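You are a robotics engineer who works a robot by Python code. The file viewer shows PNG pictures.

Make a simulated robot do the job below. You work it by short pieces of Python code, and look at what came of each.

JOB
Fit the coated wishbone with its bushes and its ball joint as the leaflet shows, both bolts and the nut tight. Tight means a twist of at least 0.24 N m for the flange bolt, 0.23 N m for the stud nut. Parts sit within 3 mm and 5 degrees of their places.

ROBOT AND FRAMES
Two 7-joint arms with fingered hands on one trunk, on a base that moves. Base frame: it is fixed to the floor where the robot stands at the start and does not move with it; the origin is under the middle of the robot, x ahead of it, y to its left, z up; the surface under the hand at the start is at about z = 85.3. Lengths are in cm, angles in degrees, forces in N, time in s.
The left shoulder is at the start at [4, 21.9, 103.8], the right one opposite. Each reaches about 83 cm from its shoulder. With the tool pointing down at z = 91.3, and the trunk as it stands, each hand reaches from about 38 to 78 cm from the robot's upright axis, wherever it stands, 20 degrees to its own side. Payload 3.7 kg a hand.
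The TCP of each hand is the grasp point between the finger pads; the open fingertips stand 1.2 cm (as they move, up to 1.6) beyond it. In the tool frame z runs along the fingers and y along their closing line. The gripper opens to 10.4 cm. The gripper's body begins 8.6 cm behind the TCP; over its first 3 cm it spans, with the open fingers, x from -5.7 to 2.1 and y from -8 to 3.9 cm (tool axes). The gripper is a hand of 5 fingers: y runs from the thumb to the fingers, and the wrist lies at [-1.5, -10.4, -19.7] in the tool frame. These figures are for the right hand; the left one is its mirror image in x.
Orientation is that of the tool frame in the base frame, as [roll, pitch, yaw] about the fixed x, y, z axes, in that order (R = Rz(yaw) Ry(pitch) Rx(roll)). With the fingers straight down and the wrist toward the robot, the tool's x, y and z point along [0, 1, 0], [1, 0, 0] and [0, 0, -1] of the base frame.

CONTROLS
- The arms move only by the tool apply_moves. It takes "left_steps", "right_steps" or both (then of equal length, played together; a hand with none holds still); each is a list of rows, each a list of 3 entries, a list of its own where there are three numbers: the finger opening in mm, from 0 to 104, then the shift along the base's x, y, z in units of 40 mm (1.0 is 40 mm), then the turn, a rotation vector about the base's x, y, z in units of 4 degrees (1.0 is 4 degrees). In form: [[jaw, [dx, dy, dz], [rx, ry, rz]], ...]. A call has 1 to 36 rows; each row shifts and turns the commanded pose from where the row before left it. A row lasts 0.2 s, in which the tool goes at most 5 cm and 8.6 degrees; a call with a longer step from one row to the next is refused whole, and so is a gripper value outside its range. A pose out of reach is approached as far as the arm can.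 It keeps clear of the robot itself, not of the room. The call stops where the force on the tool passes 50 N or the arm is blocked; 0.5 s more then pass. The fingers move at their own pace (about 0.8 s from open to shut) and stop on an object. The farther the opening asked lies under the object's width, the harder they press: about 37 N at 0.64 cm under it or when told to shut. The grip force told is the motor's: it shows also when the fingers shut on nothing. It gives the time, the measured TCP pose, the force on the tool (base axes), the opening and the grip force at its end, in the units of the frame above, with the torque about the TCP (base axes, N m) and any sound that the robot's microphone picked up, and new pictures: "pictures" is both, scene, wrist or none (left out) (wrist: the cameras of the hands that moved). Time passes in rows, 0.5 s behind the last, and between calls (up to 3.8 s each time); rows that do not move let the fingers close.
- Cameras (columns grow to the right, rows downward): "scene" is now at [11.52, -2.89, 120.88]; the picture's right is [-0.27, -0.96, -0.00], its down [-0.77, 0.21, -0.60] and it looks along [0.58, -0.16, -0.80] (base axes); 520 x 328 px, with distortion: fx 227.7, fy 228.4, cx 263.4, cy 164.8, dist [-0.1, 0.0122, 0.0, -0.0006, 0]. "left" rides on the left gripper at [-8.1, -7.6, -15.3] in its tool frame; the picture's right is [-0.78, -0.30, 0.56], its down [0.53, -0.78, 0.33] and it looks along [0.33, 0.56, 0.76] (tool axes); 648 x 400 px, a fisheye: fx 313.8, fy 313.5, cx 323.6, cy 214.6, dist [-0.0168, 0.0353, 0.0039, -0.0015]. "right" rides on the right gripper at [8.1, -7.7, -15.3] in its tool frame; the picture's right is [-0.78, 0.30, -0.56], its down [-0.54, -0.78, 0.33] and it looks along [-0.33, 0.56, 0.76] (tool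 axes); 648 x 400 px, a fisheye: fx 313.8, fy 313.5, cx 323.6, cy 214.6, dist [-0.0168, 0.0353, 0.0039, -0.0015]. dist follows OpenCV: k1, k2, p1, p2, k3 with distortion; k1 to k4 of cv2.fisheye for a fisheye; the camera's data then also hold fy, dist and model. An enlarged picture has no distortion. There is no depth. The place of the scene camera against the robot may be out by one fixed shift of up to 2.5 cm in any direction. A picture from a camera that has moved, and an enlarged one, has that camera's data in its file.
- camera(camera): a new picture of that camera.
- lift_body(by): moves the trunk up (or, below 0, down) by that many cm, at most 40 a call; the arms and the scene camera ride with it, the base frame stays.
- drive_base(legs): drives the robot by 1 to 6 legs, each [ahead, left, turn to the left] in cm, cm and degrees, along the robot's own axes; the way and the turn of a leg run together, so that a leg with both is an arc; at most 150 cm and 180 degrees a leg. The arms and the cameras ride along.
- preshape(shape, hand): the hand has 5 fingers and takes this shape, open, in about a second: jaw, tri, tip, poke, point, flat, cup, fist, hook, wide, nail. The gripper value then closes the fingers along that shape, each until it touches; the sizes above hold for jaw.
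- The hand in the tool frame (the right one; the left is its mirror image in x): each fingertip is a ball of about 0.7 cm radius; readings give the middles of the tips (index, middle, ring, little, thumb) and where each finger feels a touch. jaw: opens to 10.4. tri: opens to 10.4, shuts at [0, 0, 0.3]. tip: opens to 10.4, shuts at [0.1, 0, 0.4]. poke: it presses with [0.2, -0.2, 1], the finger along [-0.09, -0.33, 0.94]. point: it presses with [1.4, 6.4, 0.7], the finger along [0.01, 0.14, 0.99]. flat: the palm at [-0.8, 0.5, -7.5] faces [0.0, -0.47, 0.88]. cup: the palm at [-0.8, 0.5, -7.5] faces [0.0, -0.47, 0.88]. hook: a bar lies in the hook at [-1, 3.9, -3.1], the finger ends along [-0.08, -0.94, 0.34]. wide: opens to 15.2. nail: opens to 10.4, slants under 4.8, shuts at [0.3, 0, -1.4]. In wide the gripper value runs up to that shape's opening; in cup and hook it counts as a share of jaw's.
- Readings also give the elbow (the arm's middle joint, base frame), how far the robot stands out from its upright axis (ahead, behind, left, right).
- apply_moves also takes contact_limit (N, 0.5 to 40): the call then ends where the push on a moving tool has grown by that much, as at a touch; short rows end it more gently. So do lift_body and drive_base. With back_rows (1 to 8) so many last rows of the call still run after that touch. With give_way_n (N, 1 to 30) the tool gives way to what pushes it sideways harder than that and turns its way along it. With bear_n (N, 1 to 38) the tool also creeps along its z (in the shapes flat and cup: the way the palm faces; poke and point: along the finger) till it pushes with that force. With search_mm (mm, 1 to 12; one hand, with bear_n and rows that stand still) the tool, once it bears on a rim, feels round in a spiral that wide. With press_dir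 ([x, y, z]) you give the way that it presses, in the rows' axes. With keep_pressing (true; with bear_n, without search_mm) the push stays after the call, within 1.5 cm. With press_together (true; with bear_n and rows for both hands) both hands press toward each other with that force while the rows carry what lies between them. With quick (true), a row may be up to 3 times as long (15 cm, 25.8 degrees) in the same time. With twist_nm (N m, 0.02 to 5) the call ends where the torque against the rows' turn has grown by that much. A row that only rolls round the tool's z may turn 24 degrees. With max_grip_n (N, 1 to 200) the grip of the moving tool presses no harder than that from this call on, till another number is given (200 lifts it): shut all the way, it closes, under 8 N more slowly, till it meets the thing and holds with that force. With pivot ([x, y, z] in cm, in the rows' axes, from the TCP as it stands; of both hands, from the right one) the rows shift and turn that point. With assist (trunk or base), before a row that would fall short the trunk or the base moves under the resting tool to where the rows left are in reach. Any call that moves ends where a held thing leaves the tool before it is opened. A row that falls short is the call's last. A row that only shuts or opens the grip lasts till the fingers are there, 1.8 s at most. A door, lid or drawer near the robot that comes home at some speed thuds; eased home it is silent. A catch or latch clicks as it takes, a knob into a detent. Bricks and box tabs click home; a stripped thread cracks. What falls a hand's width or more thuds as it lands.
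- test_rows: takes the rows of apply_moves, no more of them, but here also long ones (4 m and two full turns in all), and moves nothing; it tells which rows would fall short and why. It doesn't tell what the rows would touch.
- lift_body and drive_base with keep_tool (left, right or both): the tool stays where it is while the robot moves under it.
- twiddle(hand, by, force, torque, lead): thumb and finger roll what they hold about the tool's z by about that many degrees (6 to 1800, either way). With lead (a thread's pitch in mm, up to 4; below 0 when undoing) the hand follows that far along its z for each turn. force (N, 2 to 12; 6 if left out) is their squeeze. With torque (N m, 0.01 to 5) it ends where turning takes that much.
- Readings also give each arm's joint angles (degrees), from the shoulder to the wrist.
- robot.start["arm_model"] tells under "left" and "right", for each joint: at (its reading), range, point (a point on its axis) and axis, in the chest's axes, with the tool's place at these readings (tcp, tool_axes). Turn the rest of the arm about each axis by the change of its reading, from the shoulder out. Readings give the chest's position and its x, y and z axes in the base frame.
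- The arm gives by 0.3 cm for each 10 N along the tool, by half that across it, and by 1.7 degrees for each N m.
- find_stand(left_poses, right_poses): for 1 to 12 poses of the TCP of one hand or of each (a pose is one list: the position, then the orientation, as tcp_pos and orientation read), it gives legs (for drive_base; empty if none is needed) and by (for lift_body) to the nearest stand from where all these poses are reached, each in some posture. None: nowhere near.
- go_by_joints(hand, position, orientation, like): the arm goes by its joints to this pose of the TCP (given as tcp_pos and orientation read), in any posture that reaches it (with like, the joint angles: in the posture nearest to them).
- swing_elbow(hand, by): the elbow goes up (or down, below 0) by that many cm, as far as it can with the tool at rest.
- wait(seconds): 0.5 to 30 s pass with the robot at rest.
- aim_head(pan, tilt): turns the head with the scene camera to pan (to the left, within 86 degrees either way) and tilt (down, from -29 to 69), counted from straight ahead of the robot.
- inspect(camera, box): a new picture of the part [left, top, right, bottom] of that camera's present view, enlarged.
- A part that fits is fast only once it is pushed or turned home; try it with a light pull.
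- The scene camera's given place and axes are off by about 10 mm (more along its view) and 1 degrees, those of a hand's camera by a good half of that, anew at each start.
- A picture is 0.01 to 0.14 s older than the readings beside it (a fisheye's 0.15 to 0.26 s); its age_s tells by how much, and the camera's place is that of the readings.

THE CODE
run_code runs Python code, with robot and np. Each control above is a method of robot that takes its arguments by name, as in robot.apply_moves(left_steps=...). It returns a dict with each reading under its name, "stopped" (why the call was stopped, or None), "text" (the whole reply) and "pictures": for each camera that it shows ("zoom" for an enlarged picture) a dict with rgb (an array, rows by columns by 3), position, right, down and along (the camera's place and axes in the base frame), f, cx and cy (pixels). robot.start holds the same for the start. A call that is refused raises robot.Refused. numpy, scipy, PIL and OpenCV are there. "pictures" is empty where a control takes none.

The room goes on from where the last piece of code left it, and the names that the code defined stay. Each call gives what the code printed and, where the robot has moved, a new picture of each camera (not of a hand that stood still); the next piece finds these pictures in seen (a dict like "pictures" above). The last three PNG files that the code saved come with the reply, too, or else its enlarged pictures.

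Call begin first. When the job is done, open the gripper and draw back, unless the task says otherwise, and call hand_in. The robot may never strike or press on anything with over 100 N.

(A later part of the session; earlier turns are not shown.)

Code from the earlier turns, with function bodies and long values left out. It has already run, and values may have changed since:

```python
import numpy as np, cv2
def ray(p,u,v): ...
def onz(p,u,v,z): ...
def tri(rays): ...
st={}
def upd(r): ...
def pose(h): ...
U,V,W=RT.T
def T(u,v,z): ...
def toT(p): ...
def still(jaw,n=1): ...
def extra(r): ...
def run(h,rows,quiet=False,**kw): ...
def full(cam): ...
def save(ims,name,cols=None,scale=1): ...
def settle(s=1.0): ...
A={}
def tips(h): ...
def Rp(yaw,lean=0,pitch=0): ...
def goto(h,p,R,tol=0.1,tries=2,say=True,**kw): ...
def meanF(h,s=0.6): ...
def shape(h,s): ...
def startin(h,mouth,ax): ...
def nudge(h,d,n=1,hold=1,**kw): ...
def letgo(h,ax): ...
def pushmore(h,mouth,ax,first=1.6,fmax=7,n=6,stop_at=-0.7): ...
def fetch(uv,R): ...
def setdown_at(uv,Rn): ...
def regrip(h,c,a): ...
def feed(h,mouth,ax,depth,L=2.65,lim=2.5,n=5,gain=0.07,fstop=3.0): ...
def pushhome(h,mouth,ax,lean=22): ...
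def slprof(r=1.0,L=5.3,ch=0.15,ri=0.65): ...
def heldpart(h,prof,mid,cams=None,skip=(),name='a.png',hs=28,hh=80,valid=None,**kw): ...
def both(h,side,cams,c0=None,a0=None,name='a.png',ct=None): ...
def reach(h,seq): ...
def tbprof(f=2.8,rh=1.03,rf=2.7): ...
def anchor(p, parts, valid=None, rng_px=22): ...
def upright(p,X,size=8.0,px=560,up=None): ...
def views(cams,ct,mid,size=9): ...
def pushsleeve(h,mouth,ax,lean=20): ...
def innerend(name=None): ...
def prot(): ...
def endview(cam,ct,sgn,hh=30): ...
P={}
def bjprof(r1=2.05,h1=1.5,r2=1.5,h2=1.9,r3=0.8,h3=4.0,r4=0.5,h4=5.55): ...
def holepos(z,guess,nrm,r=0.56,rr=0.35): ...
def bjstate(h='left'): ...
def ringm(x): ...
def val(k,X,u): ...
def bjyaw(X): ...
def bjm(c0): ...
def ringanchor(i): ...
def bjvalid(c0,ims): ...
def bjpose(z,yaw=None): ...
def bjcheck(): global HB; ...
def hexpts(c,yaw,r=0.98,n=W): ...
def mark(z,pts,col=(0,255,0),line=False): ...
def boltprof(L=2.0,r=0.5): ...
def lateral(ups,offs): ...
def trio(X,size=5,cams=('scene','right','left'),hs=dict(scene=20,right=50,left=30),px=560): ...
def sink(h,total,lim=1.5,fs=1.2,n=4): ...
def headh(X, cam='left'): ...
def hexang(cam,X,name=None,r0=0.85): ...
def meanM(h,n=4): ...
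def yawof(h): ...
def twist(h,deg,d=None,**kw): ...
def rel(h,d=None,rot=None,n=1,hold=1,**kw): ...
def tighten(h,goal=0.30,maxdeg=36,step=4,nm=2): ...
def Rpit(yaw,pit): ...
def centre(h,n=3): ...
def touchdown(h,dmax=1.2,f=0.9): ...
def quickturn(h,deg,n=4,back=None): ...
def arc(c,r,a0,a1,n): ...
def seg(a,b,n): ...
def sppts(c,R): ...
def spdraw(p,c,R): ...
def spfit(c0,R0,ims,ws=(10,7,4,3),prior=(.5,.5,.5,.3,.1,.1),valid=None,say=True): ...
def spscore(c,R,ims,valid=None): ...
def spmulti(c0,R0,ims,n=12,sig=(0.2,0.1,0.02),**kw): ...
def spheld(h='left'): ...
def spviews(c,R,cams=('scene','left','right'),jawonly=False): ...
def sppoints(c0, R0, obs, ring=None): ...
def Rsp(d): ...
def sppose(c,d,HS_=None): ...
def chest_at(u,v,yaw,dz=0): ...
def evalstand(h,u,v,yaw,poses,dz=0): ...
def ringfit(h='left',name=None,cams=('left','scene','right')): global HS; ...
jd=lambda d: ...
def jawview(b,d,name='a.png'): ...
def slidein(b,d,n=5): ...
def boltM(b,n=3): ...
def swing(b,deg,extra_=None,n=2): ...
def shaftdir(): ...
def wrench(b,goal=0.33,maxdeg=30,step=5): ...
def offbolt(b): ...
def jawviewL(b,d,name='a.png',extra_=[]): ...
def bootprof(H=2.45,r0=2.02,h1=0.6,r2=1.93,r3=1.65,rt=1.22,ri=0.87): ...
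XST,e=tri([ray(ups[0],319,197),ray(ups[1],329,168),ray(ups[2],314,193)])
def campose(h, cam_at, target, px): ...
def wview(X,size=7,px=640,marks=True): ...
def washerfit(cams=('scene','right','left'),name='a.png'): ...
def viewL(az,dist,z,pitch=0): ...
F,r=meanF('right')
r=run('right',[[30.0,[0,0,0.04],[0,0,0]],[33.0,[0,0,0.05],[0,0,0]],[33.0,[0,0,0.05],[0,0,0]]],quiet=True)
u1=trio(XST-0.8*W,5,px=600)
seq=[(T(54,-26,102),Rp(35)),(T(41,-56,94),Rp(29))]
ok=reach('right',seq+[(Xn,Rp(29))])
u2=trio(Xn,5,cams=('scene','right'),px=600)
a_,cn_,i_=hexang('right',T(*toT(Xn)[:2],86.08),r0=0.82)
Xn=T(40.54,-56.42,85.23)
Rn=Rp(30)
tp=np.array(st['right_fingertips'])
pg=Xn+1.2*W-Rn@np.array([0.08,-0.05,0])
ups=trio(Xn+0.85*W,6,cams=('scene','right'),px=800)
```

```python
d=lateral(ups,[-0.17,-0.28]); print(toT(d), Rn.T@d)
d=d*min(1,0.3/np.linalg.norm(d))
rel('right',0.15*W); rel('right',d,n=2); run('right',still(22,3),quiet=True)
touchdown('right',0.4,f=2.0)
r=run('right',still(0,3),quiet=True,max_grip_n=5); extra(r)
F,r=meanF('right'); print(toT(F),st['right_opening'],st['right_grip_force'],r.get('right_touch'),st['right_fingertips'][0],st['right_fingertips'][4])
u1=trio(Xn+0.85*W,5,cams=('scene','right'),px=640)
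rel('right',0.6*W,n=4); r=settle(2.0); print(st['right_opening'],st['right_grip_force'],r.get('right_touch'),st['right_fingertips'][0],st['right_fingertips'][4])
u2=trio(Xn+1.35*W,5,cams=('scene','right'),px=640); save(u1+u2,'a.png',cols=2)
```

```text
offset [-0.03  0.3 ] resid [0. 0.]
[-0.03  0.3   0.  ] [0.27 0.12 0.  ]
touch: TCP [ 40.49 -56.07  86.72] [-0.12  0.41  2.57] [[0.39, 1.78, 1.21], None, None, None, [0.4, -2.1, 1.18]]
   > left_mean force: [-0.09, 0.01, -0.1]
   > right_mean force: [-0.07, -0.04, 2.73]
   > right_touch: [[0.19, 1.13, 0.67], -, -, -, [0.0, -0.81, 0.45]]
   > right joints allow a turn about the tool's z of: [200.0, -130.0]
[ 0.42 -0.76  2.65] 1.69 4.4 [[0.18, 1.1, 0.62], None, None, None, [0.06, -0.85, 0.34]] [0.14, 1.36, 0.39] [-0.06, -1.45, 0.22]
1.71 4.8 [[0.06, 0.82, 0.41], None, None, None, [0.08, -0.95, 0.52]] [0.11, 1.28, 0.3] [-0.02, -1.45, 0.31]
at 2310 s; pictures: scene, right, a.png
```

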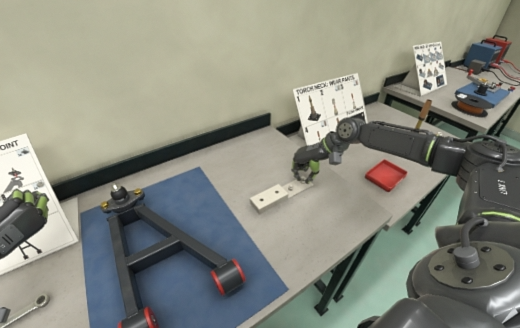

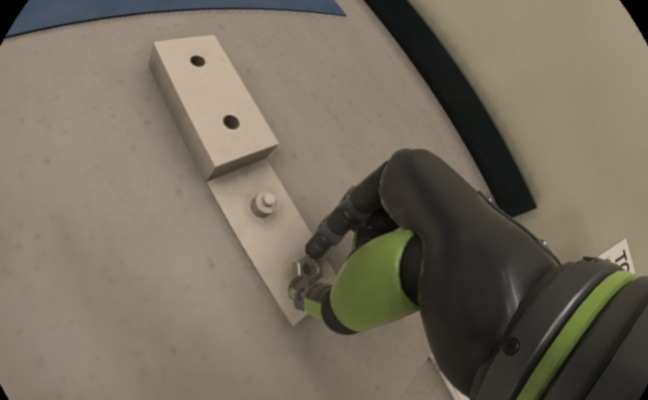

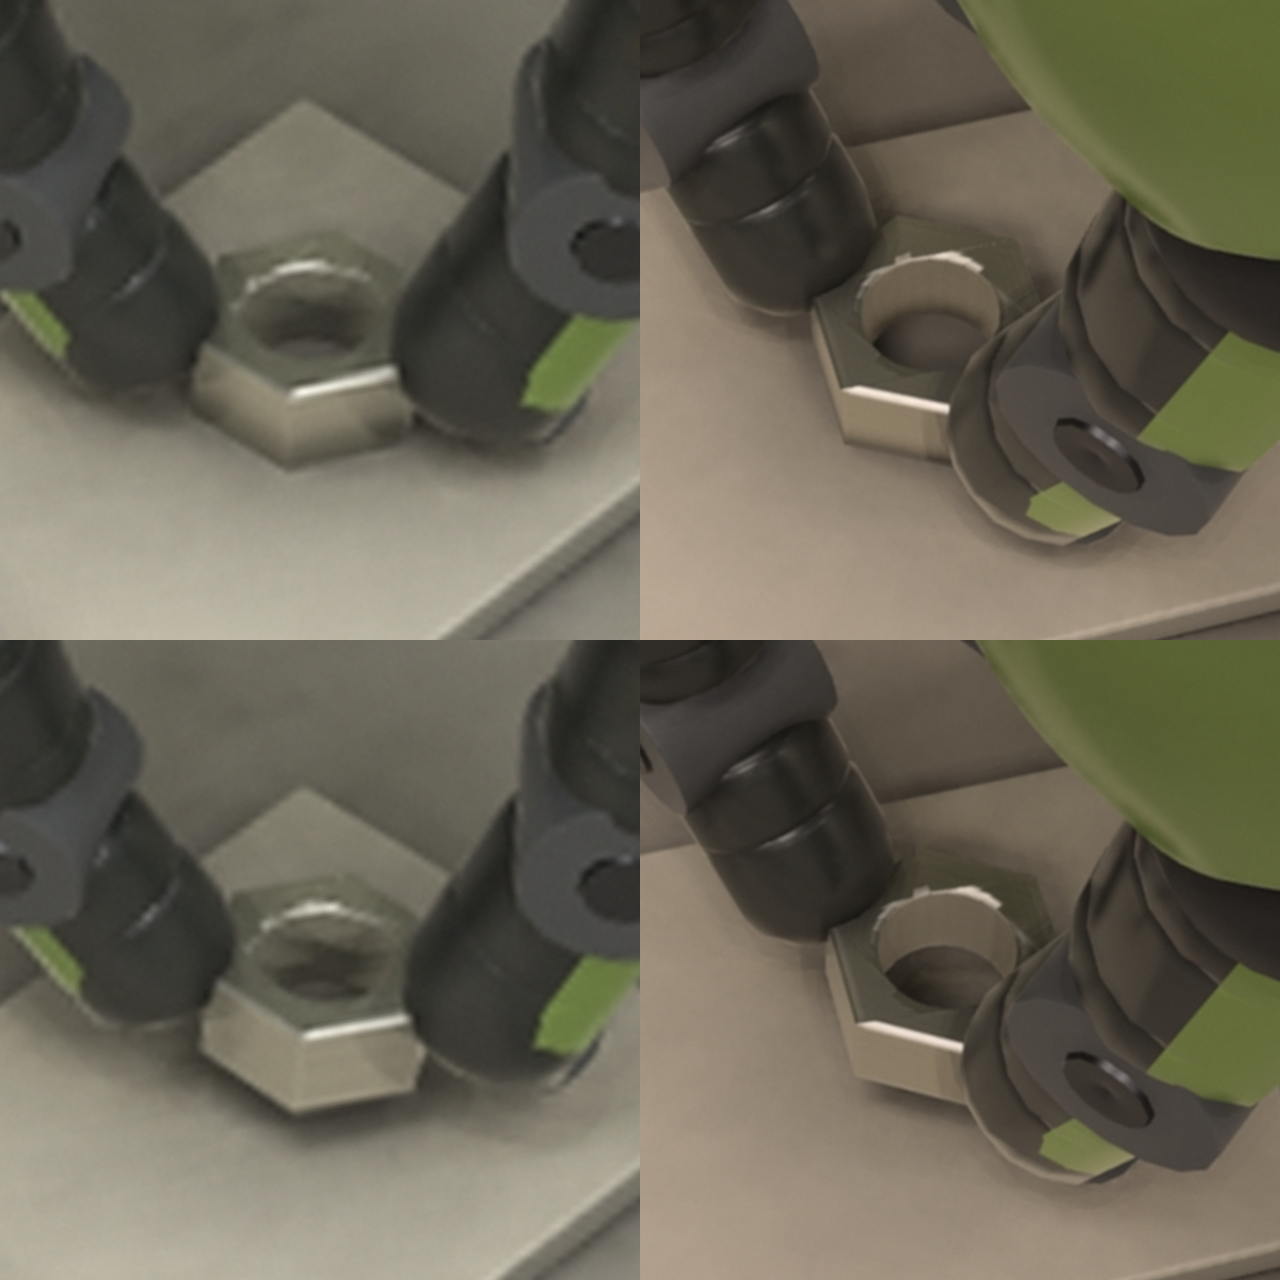

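```python
def nutview(px=640):
    p,R=pose('right'); b=full('right')
    return robot.inspect(camera='right',box=[275,235,345,305])['pictures']['zoom']
v=[nutview()]
for j in range(2):
    for k in range(3):
        rel('right',1.0*U,n=3,hold=0); rel('right',-1.0*U,n=3,hold=0)
    r=settle(6); print(st['time_s'],st['right_opening'],st['right_grip_force'],r.get('right_touch'),st['right_fingertips'][0],st['right_fingertips'][4],toT(pose('right')[0]))
    v.append(nutview())
save(v,'a.png')
```

```text
2321.5 1.35 4.8 [[0.13, 0.86, 0.49], None, None, None, [0.06, -0.83, 0.44]] [0.12, 1.37, 0.38] [0.07, -1.41, 0.26] [ 40.47 -56.13  87.13]
2333.1 0.83 5.0 [[0.02, 0.35, 0.47], None, None, None, [-0.34, -0.99, 0.99]] [0.11, 0.92, 0.32] [0.01, -0.91, 0.2] [ 40.52 -56.02  87.2 ]
at 2333 s; pictures: scene, right, a.png
```

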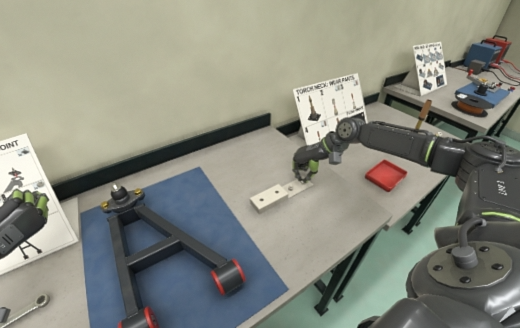

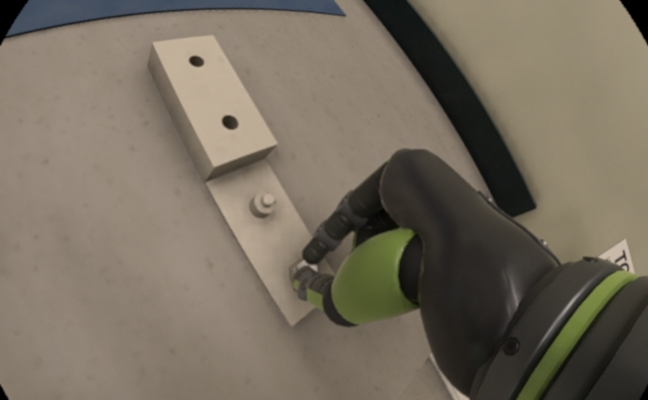

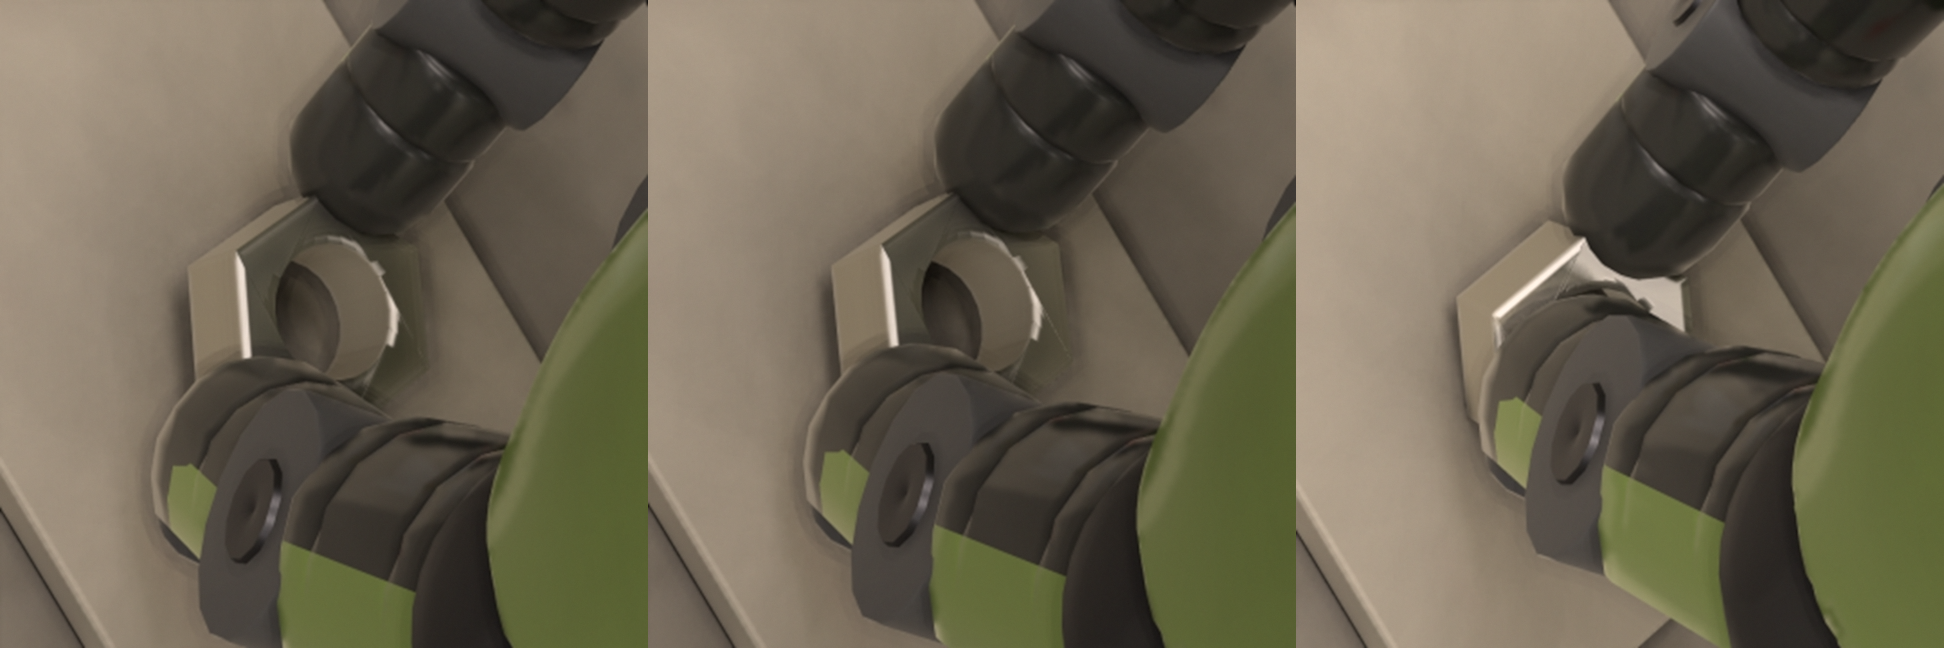

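```python
u1=trio(Xn+0.85*W,5,cams=('scene',),px=640)
r=run('right',still(10,1)+still(14,1)+still(18,1)+still(24,1)+still(28,2),quiet=True); extra(r)
rel('right',3.5*W,n=6); settle(0.7)
u2=trio(Xn+0.85*W,5,cams=('scene','right'),px=640)
a_,cn_,i_=hexang('right',T(*toT(Xn)[:2],86.08),r0=0.82); print(a_,toT(cn_))
save(u1+u2,'a.png'); save([i_],'b.png')
```

```text
> left_mean force: [-0.21, -0.08, 0.03]
   > right_mean force: [0.12, -0.12, 1.36]
   > right joints allow a turn about the tool's z of: [200.0, -130.0]
-15.0 [ 40.26 -56.64  86.08]
at 2338 s; pictures: scene, right, a.png, b.png
```

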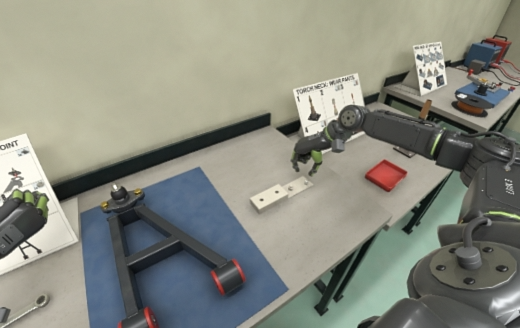

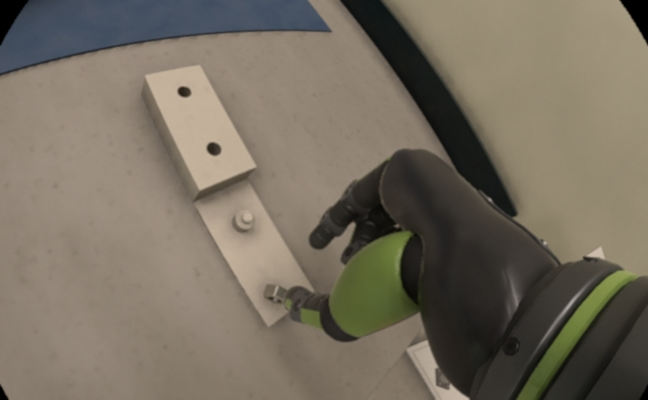

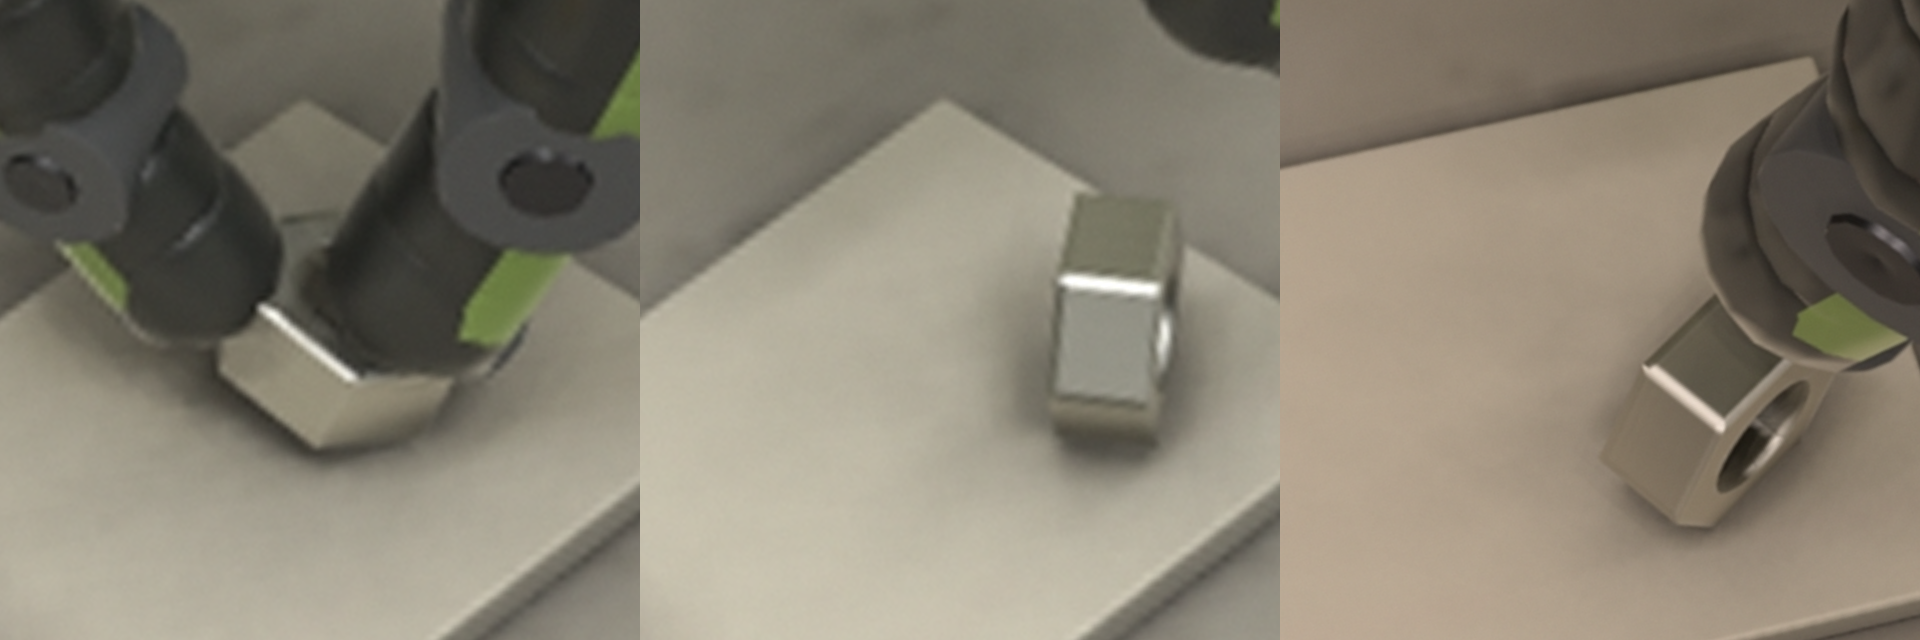

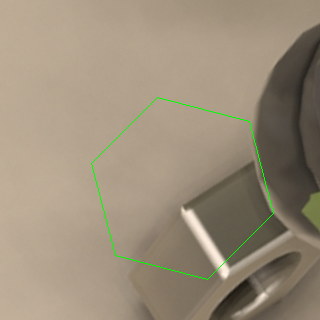

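```python
run('right',still(56,4),quiet=True)
goto('right',T(40.5,-58.5,91),Rp(35)); settle(0.7)
Xq=T(39.7,-57.2,86.1)
ups=trio(Xq,5,cams=('scene','right'),px=800); save(ups,'a.png'); print(st['right_fingertips'])
```

```text
right at [ 40.47 -58.53  91.06] err 0.07 cm 0.5 deg [ 48.  80. -53.  81. 110. -56. -46.] F [-0.23  1.08  0.7 ] 
[[-0.01, 3.52, 0.36], [-0.88, -0.43, -4.66], [-2.46, -0.77, -5.63], [-3.63, -0.9, -6.21], [0.06, -3.54, 0.34]]
at 2341 s; pictures: scene, right, a.png
```

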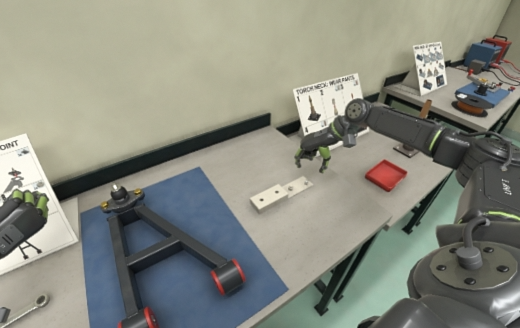

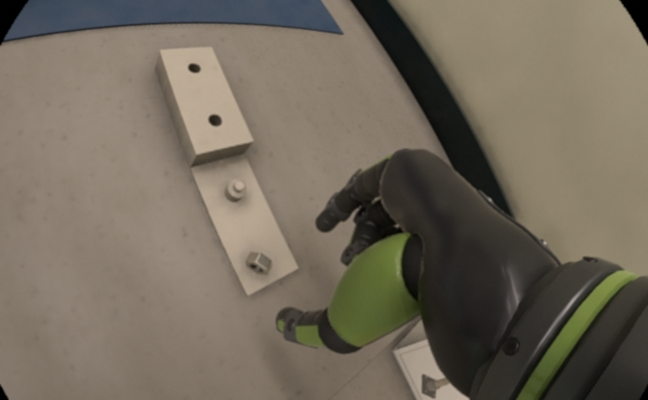

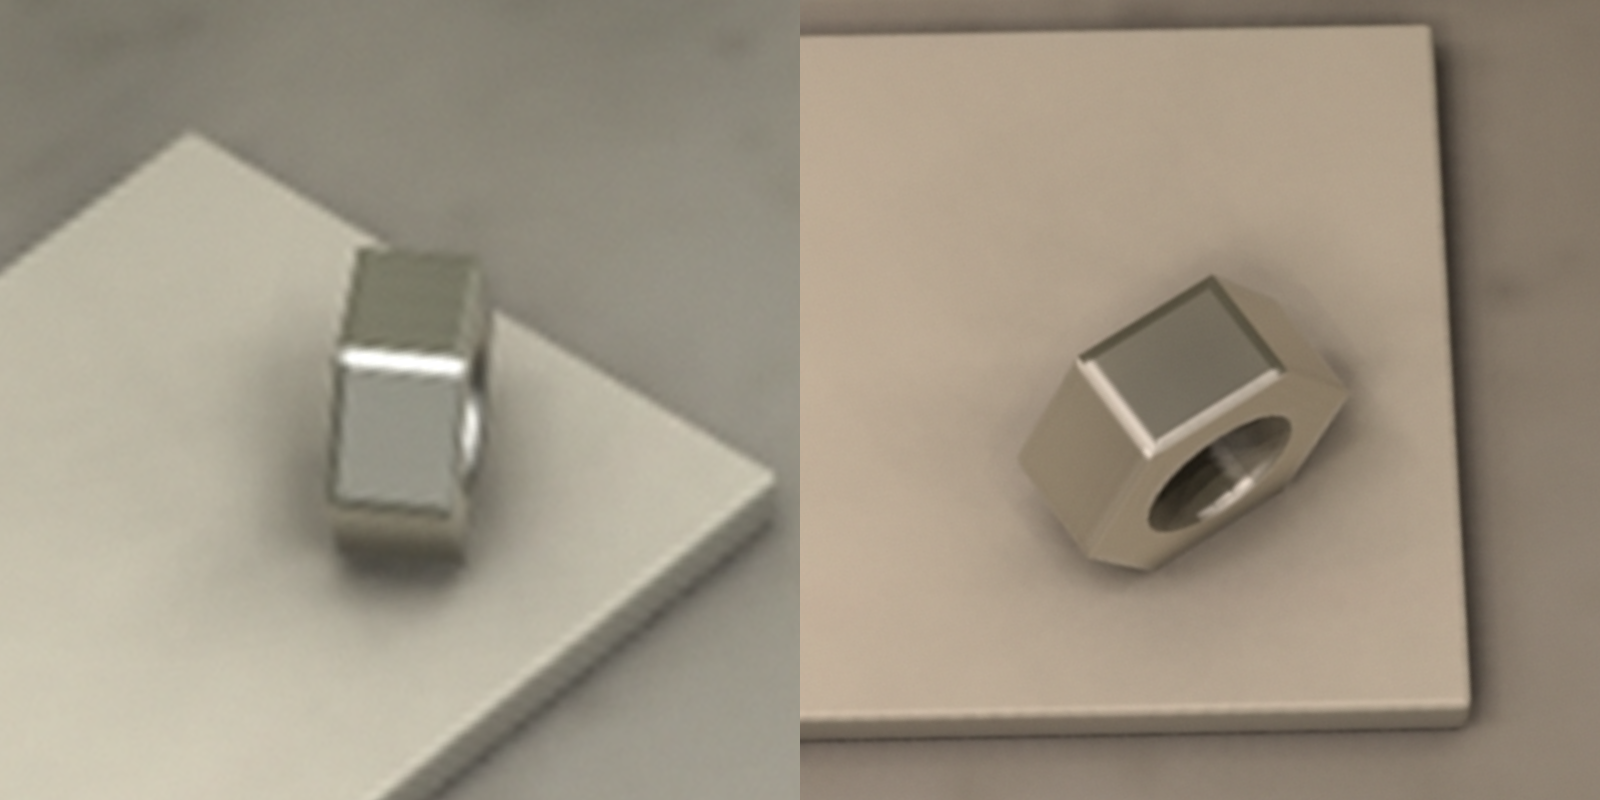

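```python
Xt_,e=tri([ray(ups[0],410,306),ray(ups[1],381,365)]); print(toT(Xt_),e)
q=[onz(ups[1],*px,Xt_[2]) for px in ((280,360),(412,278),(482,372),(350,452))]
axn=(q[0]+q[1]-q[2]-q[3])/2; print(np.linalg.norm(axn),np.linalg.norm(q[1]-q[0])); axn/=np.linalg.norm(axn); az=np.degrees(np.arctan2(axn@V,axn@U)); print(az)
Rq_=Rp(az); th=np.array(st['right_fingertips'][4])
ball=Xt_-(0.42+0.7+0.35)*axn-0.12*W
pg=ball-Rq_@th
goto('right',pg+2.5*W,Rq_,v=1.2); goto('right',pg,Rq_,v=0.6)
settle(0.6)
u1=trio(Xt_-0.6*W,6,cams=('scene','right'),px=640); save(u1,'a.png'); print(toT(tips('right')[4]),toT(ball))
```

```text
[ 39.48 -57.07  87.09] [0.029839349937598188, 0.02983934993760191]
0.7517457133440699 0.9667946294745662
32.04804694555736
right at [ 41.19 -56.07  89.81] err 0.08 cm 0.5 deg [ 47.  80. -54.  86. 104. -51. -37.] F [-0.53 -1.    0.  ] 
right at [ 41.25 -56.08  87.35] err 0.07 cm 0.4 deg [ 45.  78. -55.  84. 105. -49. -38.] F [-0.26 -0.18 -0.3 ] 
[ 38.21 -57.88  87.03] [ 38.23 -57.85  86.97]
at 2345 s; pictures: scene, right, a.png
```

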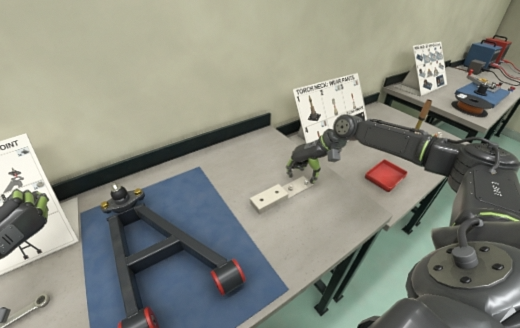

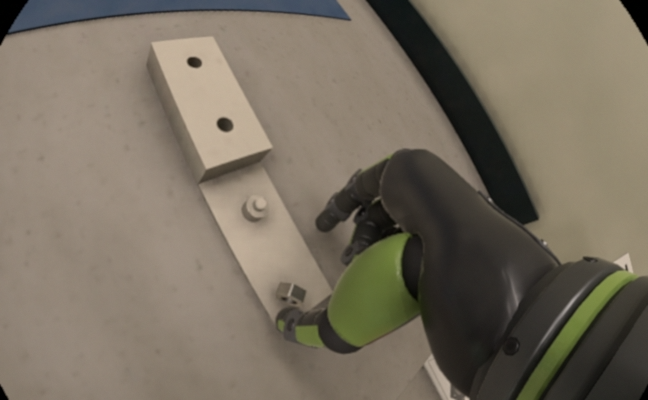

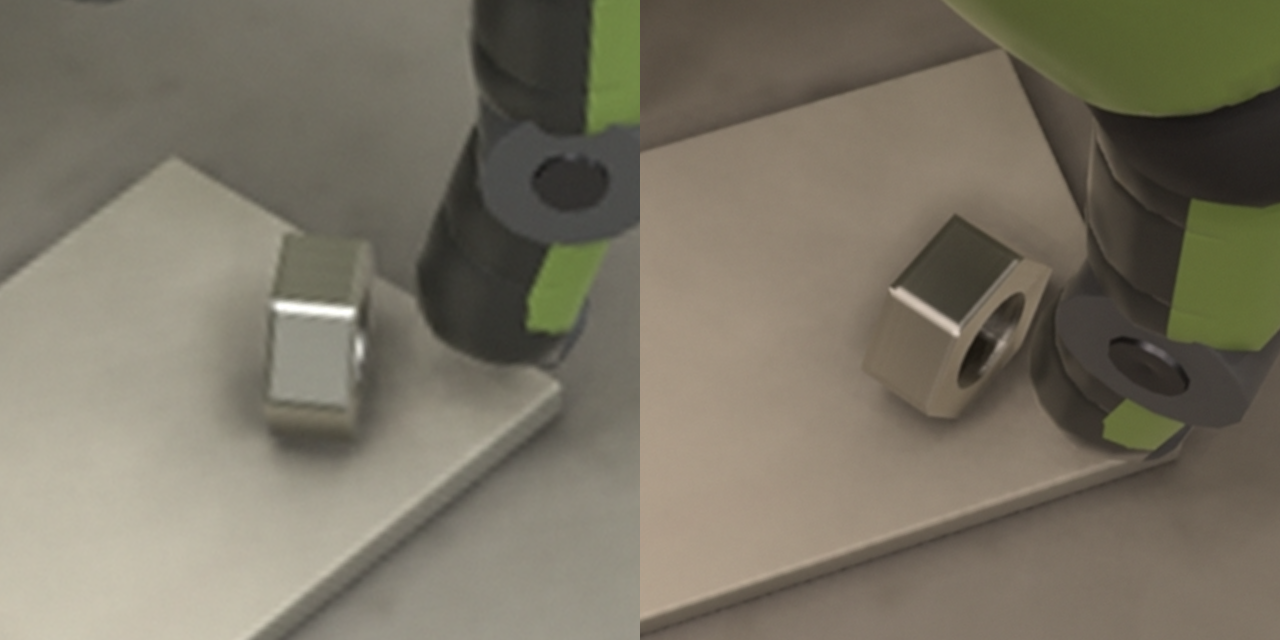

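```python
rel('right',0.45*axn-0.1*W,n=4,hold=0)
r=rel('right',0.8*axn+0.2*W,n=10,hold=0); r=rel('right',0.5*axn+0.02*W,n=6,hold=1); extra(r)
settle(0.8)
u1=trio(Xt_-1.0*W+1.0*axn,6,cams=('scene','right'),px=640); save(u1,'a.png')
```

```text
> right joints allow a turn about the tool's z of: [220.0, -80.0]
at 2350 s; pictures: scene, right, a.png
```

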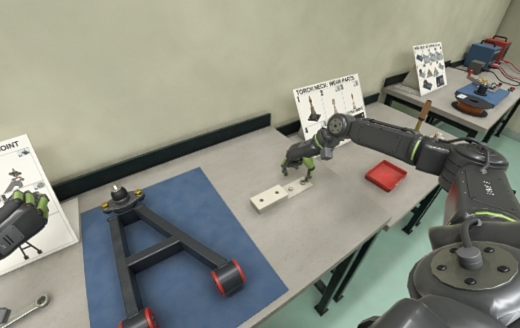

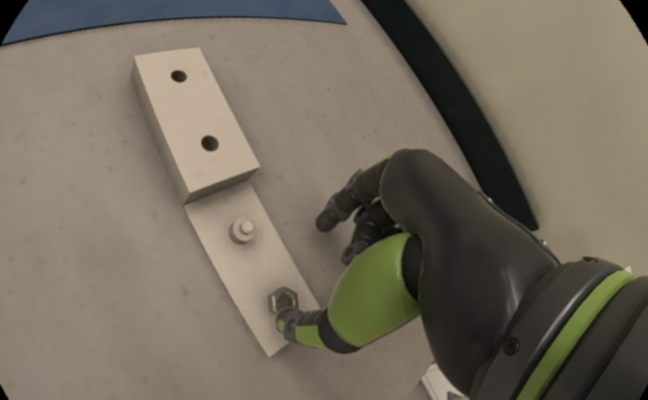

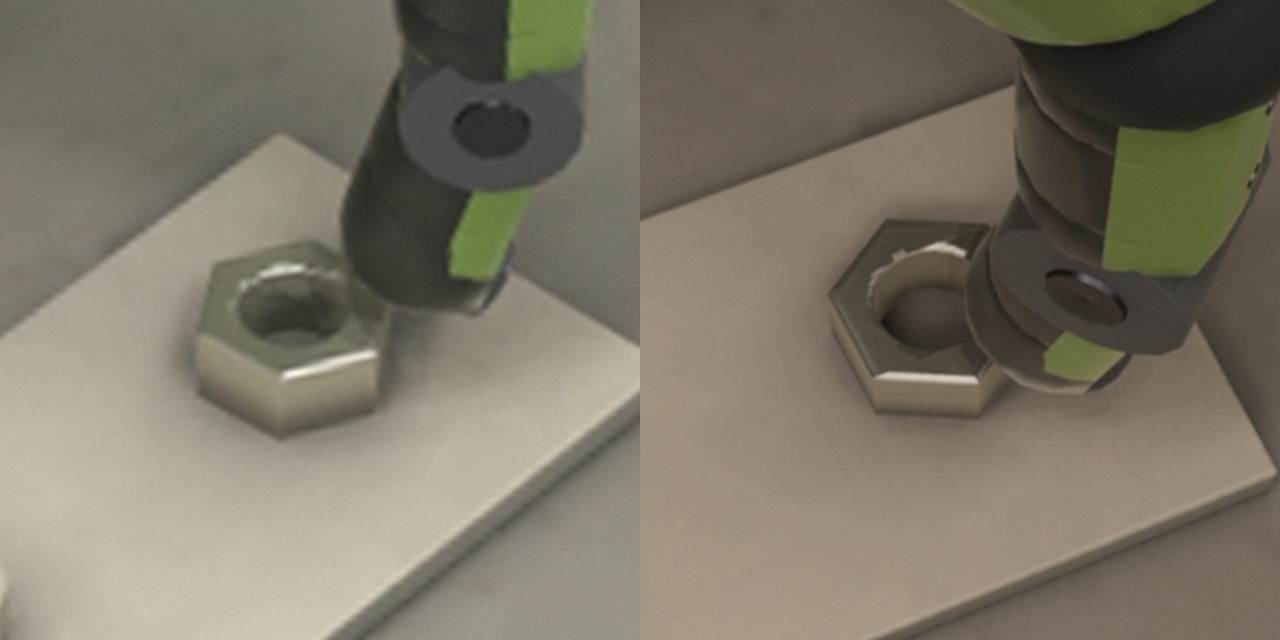

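```python
rel('right',4*W,n=5)
shape('right','nail'); run('right',still(27,4),quiet=True); tp=np.array(st['right_fingertips']); print(tp[0],tp[4])
goto('right',T(40.6,-56.5,89),Rp(31,0,2)); settle(0.7)
a_,cn_,i_=hexang('right',T(40.6,-56.4,86.2),r0=0.82); print(a_,toT(cn_))
a2,cn2,i2=hexang('scene',T(40.6,-56.4,86.2),r0=0.82); print(a2,toT(cn2))
ywn=a_%60; Rn=Rp(ywn,0,2); Xn=T(*toT((cn_+cn2)/2)[:2],85.35)
pg=Xn+0.77*W-Rn@np.array([0.18,-0.02,-1.38])
goto('right',pg+0.45*W,Rn,v=0.6,tol=0.07); settle(0.7)
ups=trio(Xn+0.85*W,6,cams=('scene','right'),px=800)
for u_ in ups: mark(u_,[Xn+0.85*W]); mark(u_,tips('right')[[0,4]],(255,0,0))
save(ups,'a.png'); save([i_,i2],'b.png'); print([toT(t) for t in tips('right')[[0,4]]])
```

```text
[ 0.15  2.05 -1.44] [ 0.21 -2.18 -1.5 ]
right at [ 40.52 -56.54  88.9 ] err 0.13 cm 0.4 deg [ 44.  82. -55.  86. 109. -46. -40.] F [-0.63  0.02  0.5 ] 
-28.0 [ 40.46 -56.36  86.2 ]
-28.0 [ 40.62 -56.44  86.2 ]
right at [ 40.76 -56.46  85.2 ] err 0.09 cm 0.5 deg [ 41.  78. -56.  82. 111. -43. -46.] F [0.79 0.14 0.1 ] 
[array([ 42.28, -55.34,  86.75]), array([ 38.67, -57.54,  86.64])]
at 2362 s; pictures: scene, right, a.png, b.png
```

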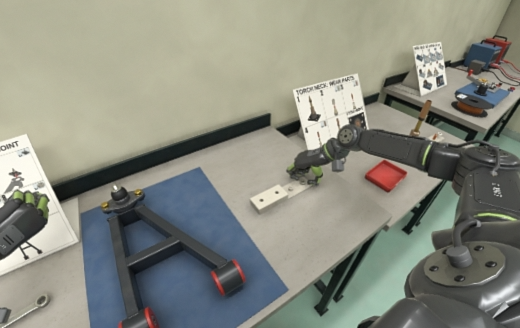

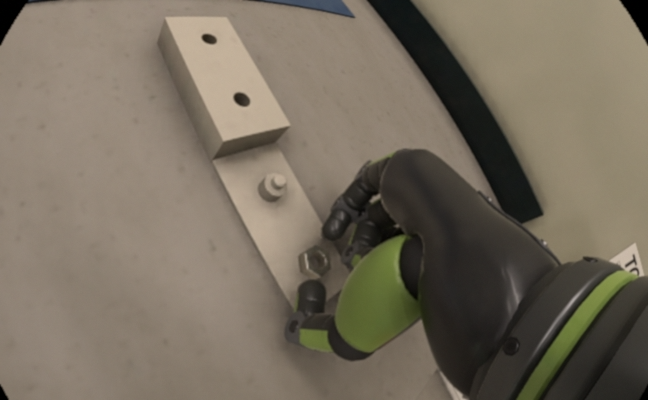

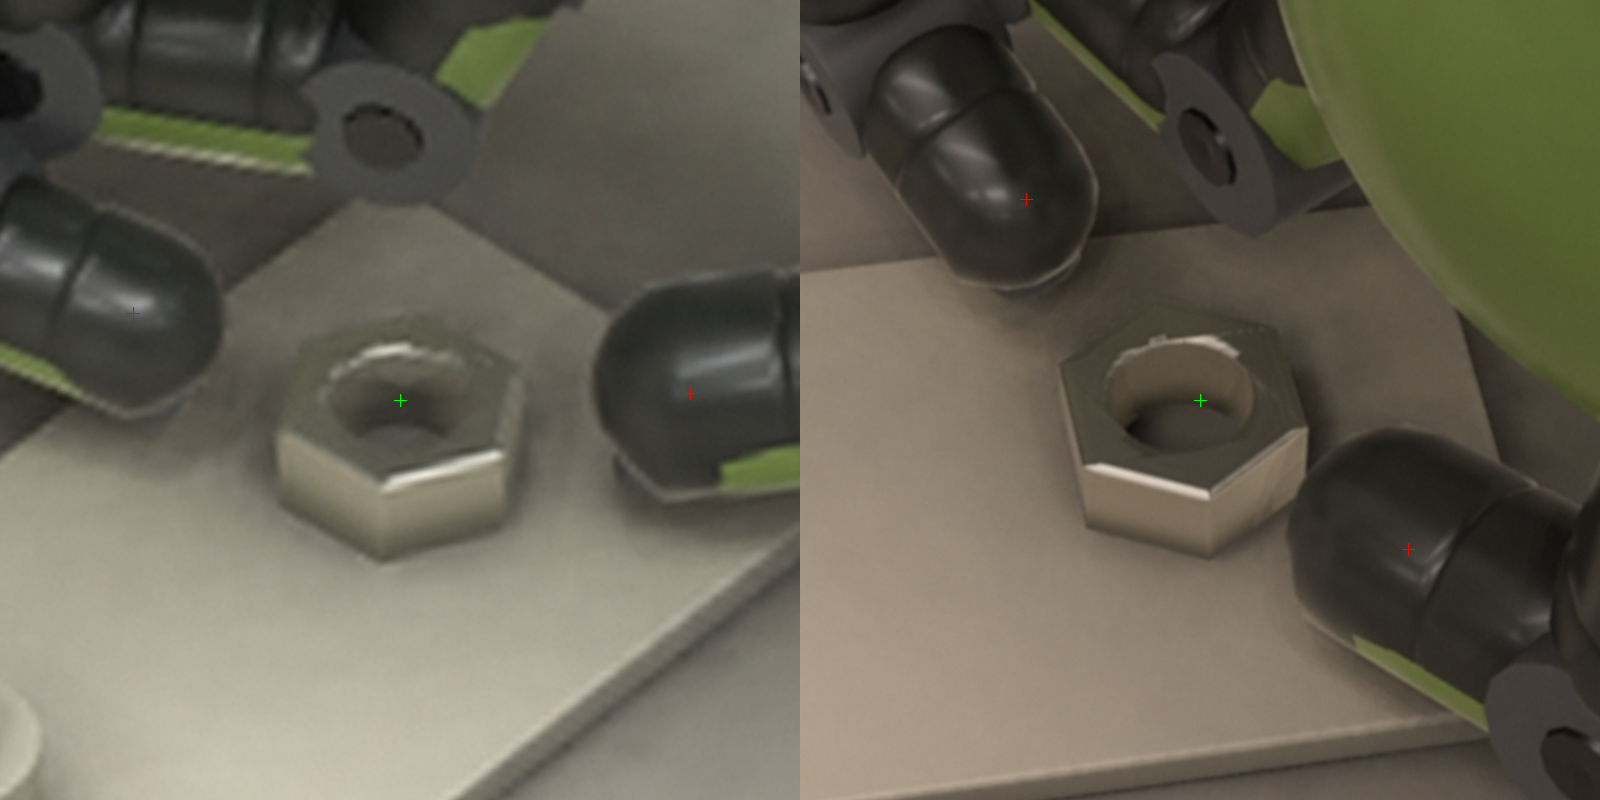

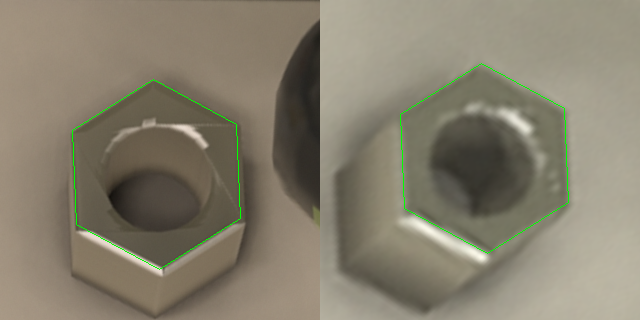

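```python
d=lateral(ups,[-0.07,-0.08]); rel('right',d,n=1)
touchdown('right',0.7,f=1.5)
r=run('right',still(27,2),quiet=True,bear_n=3); print(toT(pose('right')[0]),toT(r['right_ft_force']),r.get('right_touch'))
r=run('right',still(0,3),quiet=True,max_grip_n=5,bear_n=3); extra(r)
F,r=meanF('right'); print(toT(F),st['right_opening'],st['right_grip_force'],r.get('right_touch'),st['right_fingertips'][0],st['right_fingertips'][4])
u1=trio(Xn+0.85*W,5,cams=('scene','right'),px=640)
rel('right',0.55*W,n=3); r=settle(2.0); print(st['right_opening'],st['right_grip_force'],r.get('right_touch'),st['right_fingertips'][0],st['right_fingertips'][4])
u2=trio(Xn+1.3*W,5,cams=('scene','right'),px=640); save(u1+u2,'a.png',cols=2)
```

```text
offset [0.03 0.08] resid [0. 0.]
touch: TCP [ 40.81 -56.38  84.77] [0.23 0.31 1.7 ] [None, None, None, None, [-0.01, -2.21, -0.73]]
[ 40.82 -56.39  84.76] [-1.51  0.16  3.5 ] [None, None, None, None, [-0.01, -2.3, -0.71]]
   > left_mean force: [-0.03, -0.01, -0.07]
   > right_mean force: [-0.4, -0.18, 2.94]
   > right_touch: [[0.36, 0.82, -1.17], -, -, -, [0.19, -0.97, -1.22]]
   > right joints allow a turn about the tool's z of: [20.0, -120.0]
[-0.69 -0.31  3.3 ] 1.32 5.0 [[0.29, 0.77, -1.16], None, None, None, [0.23, -1.0, -1.18]] [0.35, 1.32, -1.4] [0.31, -1.53, -1.64]
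1.25 5.1 [[0.22, 0.89, -1.29], None, None, None, [0.25, -0.9, -1.33]] [0.27, 1.28, -1.32] [0.26, -1.52, -1.46]
at 2371 s; pictures: scene, right, a.png
```

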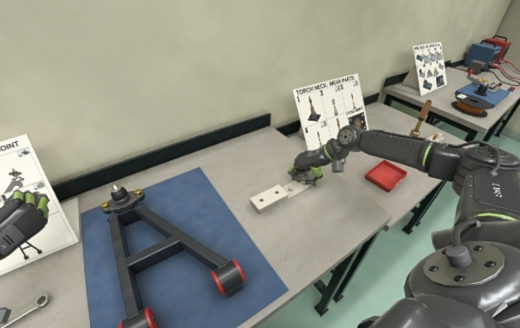

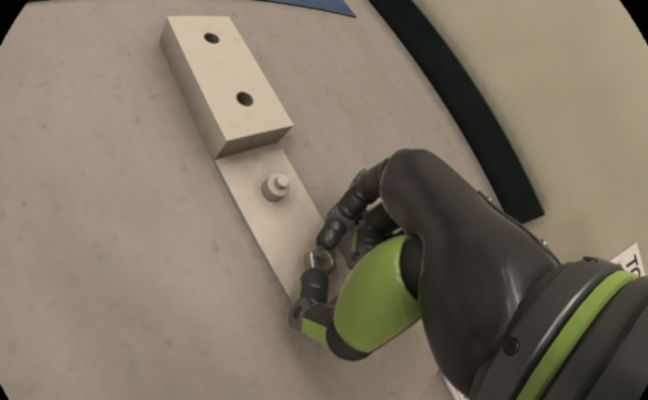

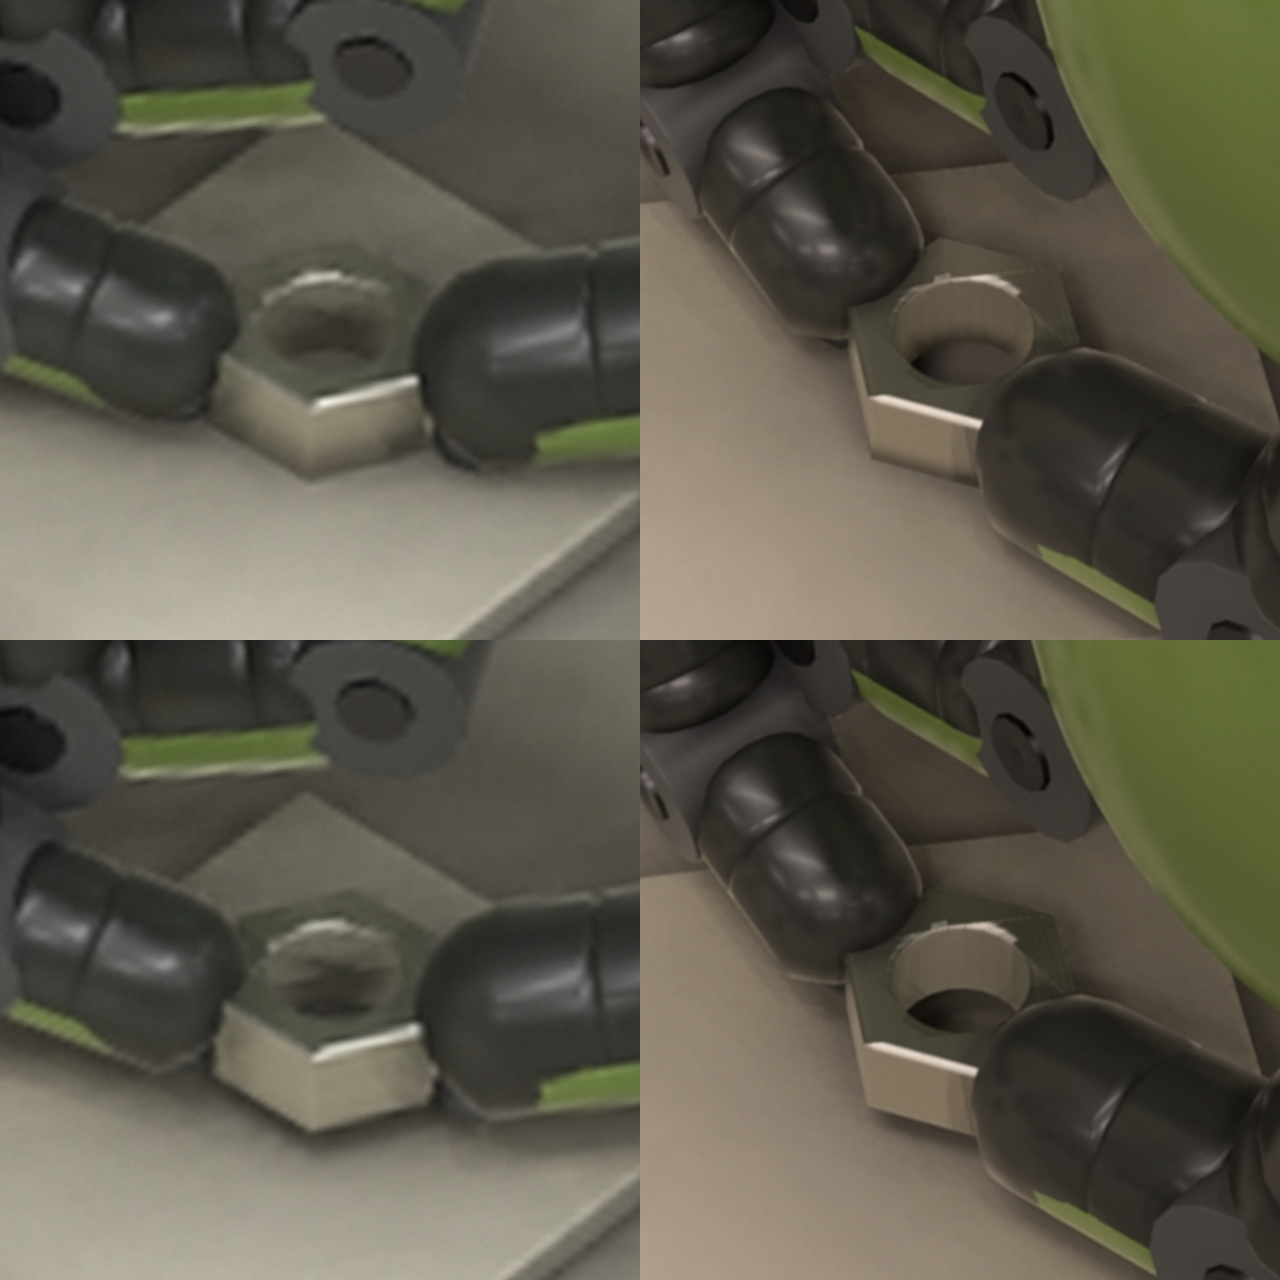

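```python
def nutview():
    return robot.inspect(camera='right',box=[285,228,355,298])['pictures']['zoom']
v=[nutview()]; o0=st['right_opening']
for j in range(3):
    for k in range(3):
        rel('right',1.0*U,n=3,hold=0); rel('right',-1.0*U,n=3,hold=0)
        if o0-st['right_opening']>0.2: break
    r=settle(4); print(st['time_s'],st['right_opening'],st['right_grip_force'],r.get('right_touch'),st['right_fingertips'][0],st['right_fingertips'][4],toT(pose('right')[0]))
    v.append(nutview())
    if o0-st['right_opening']>0.2: break
save(v,'a.png',cols=2)
```

```text
2381.0 1.23 4.8 [[0.23, 0.76, -1.17], None, None, None, [0.19, -0.92, -1.26]] [0.27, 1.28, -1.32] [0.26, -1.42, -1.43] [ 40.7  -56.43  85.04]
2390.6 1.27 4.7 [[0.13, 0.81, -1.24], None, None, None, [0.29, -0.91, -1.38]] [0.26, 1.33, -1.4] [0.29, -1.46, -1.44] [ 40.71 -56.42  85.18]
2400.3 1.32 5.0 [[0.26, 0.85, -1.39], None, None, None, [0.27, -0.91, -1.41]] [0.26, 1.33, -1.4] [0.27, -1.48, -1.62] [ 40.6  -56.34  85.14]
at 2400 s; pictures: scene, a.png
```

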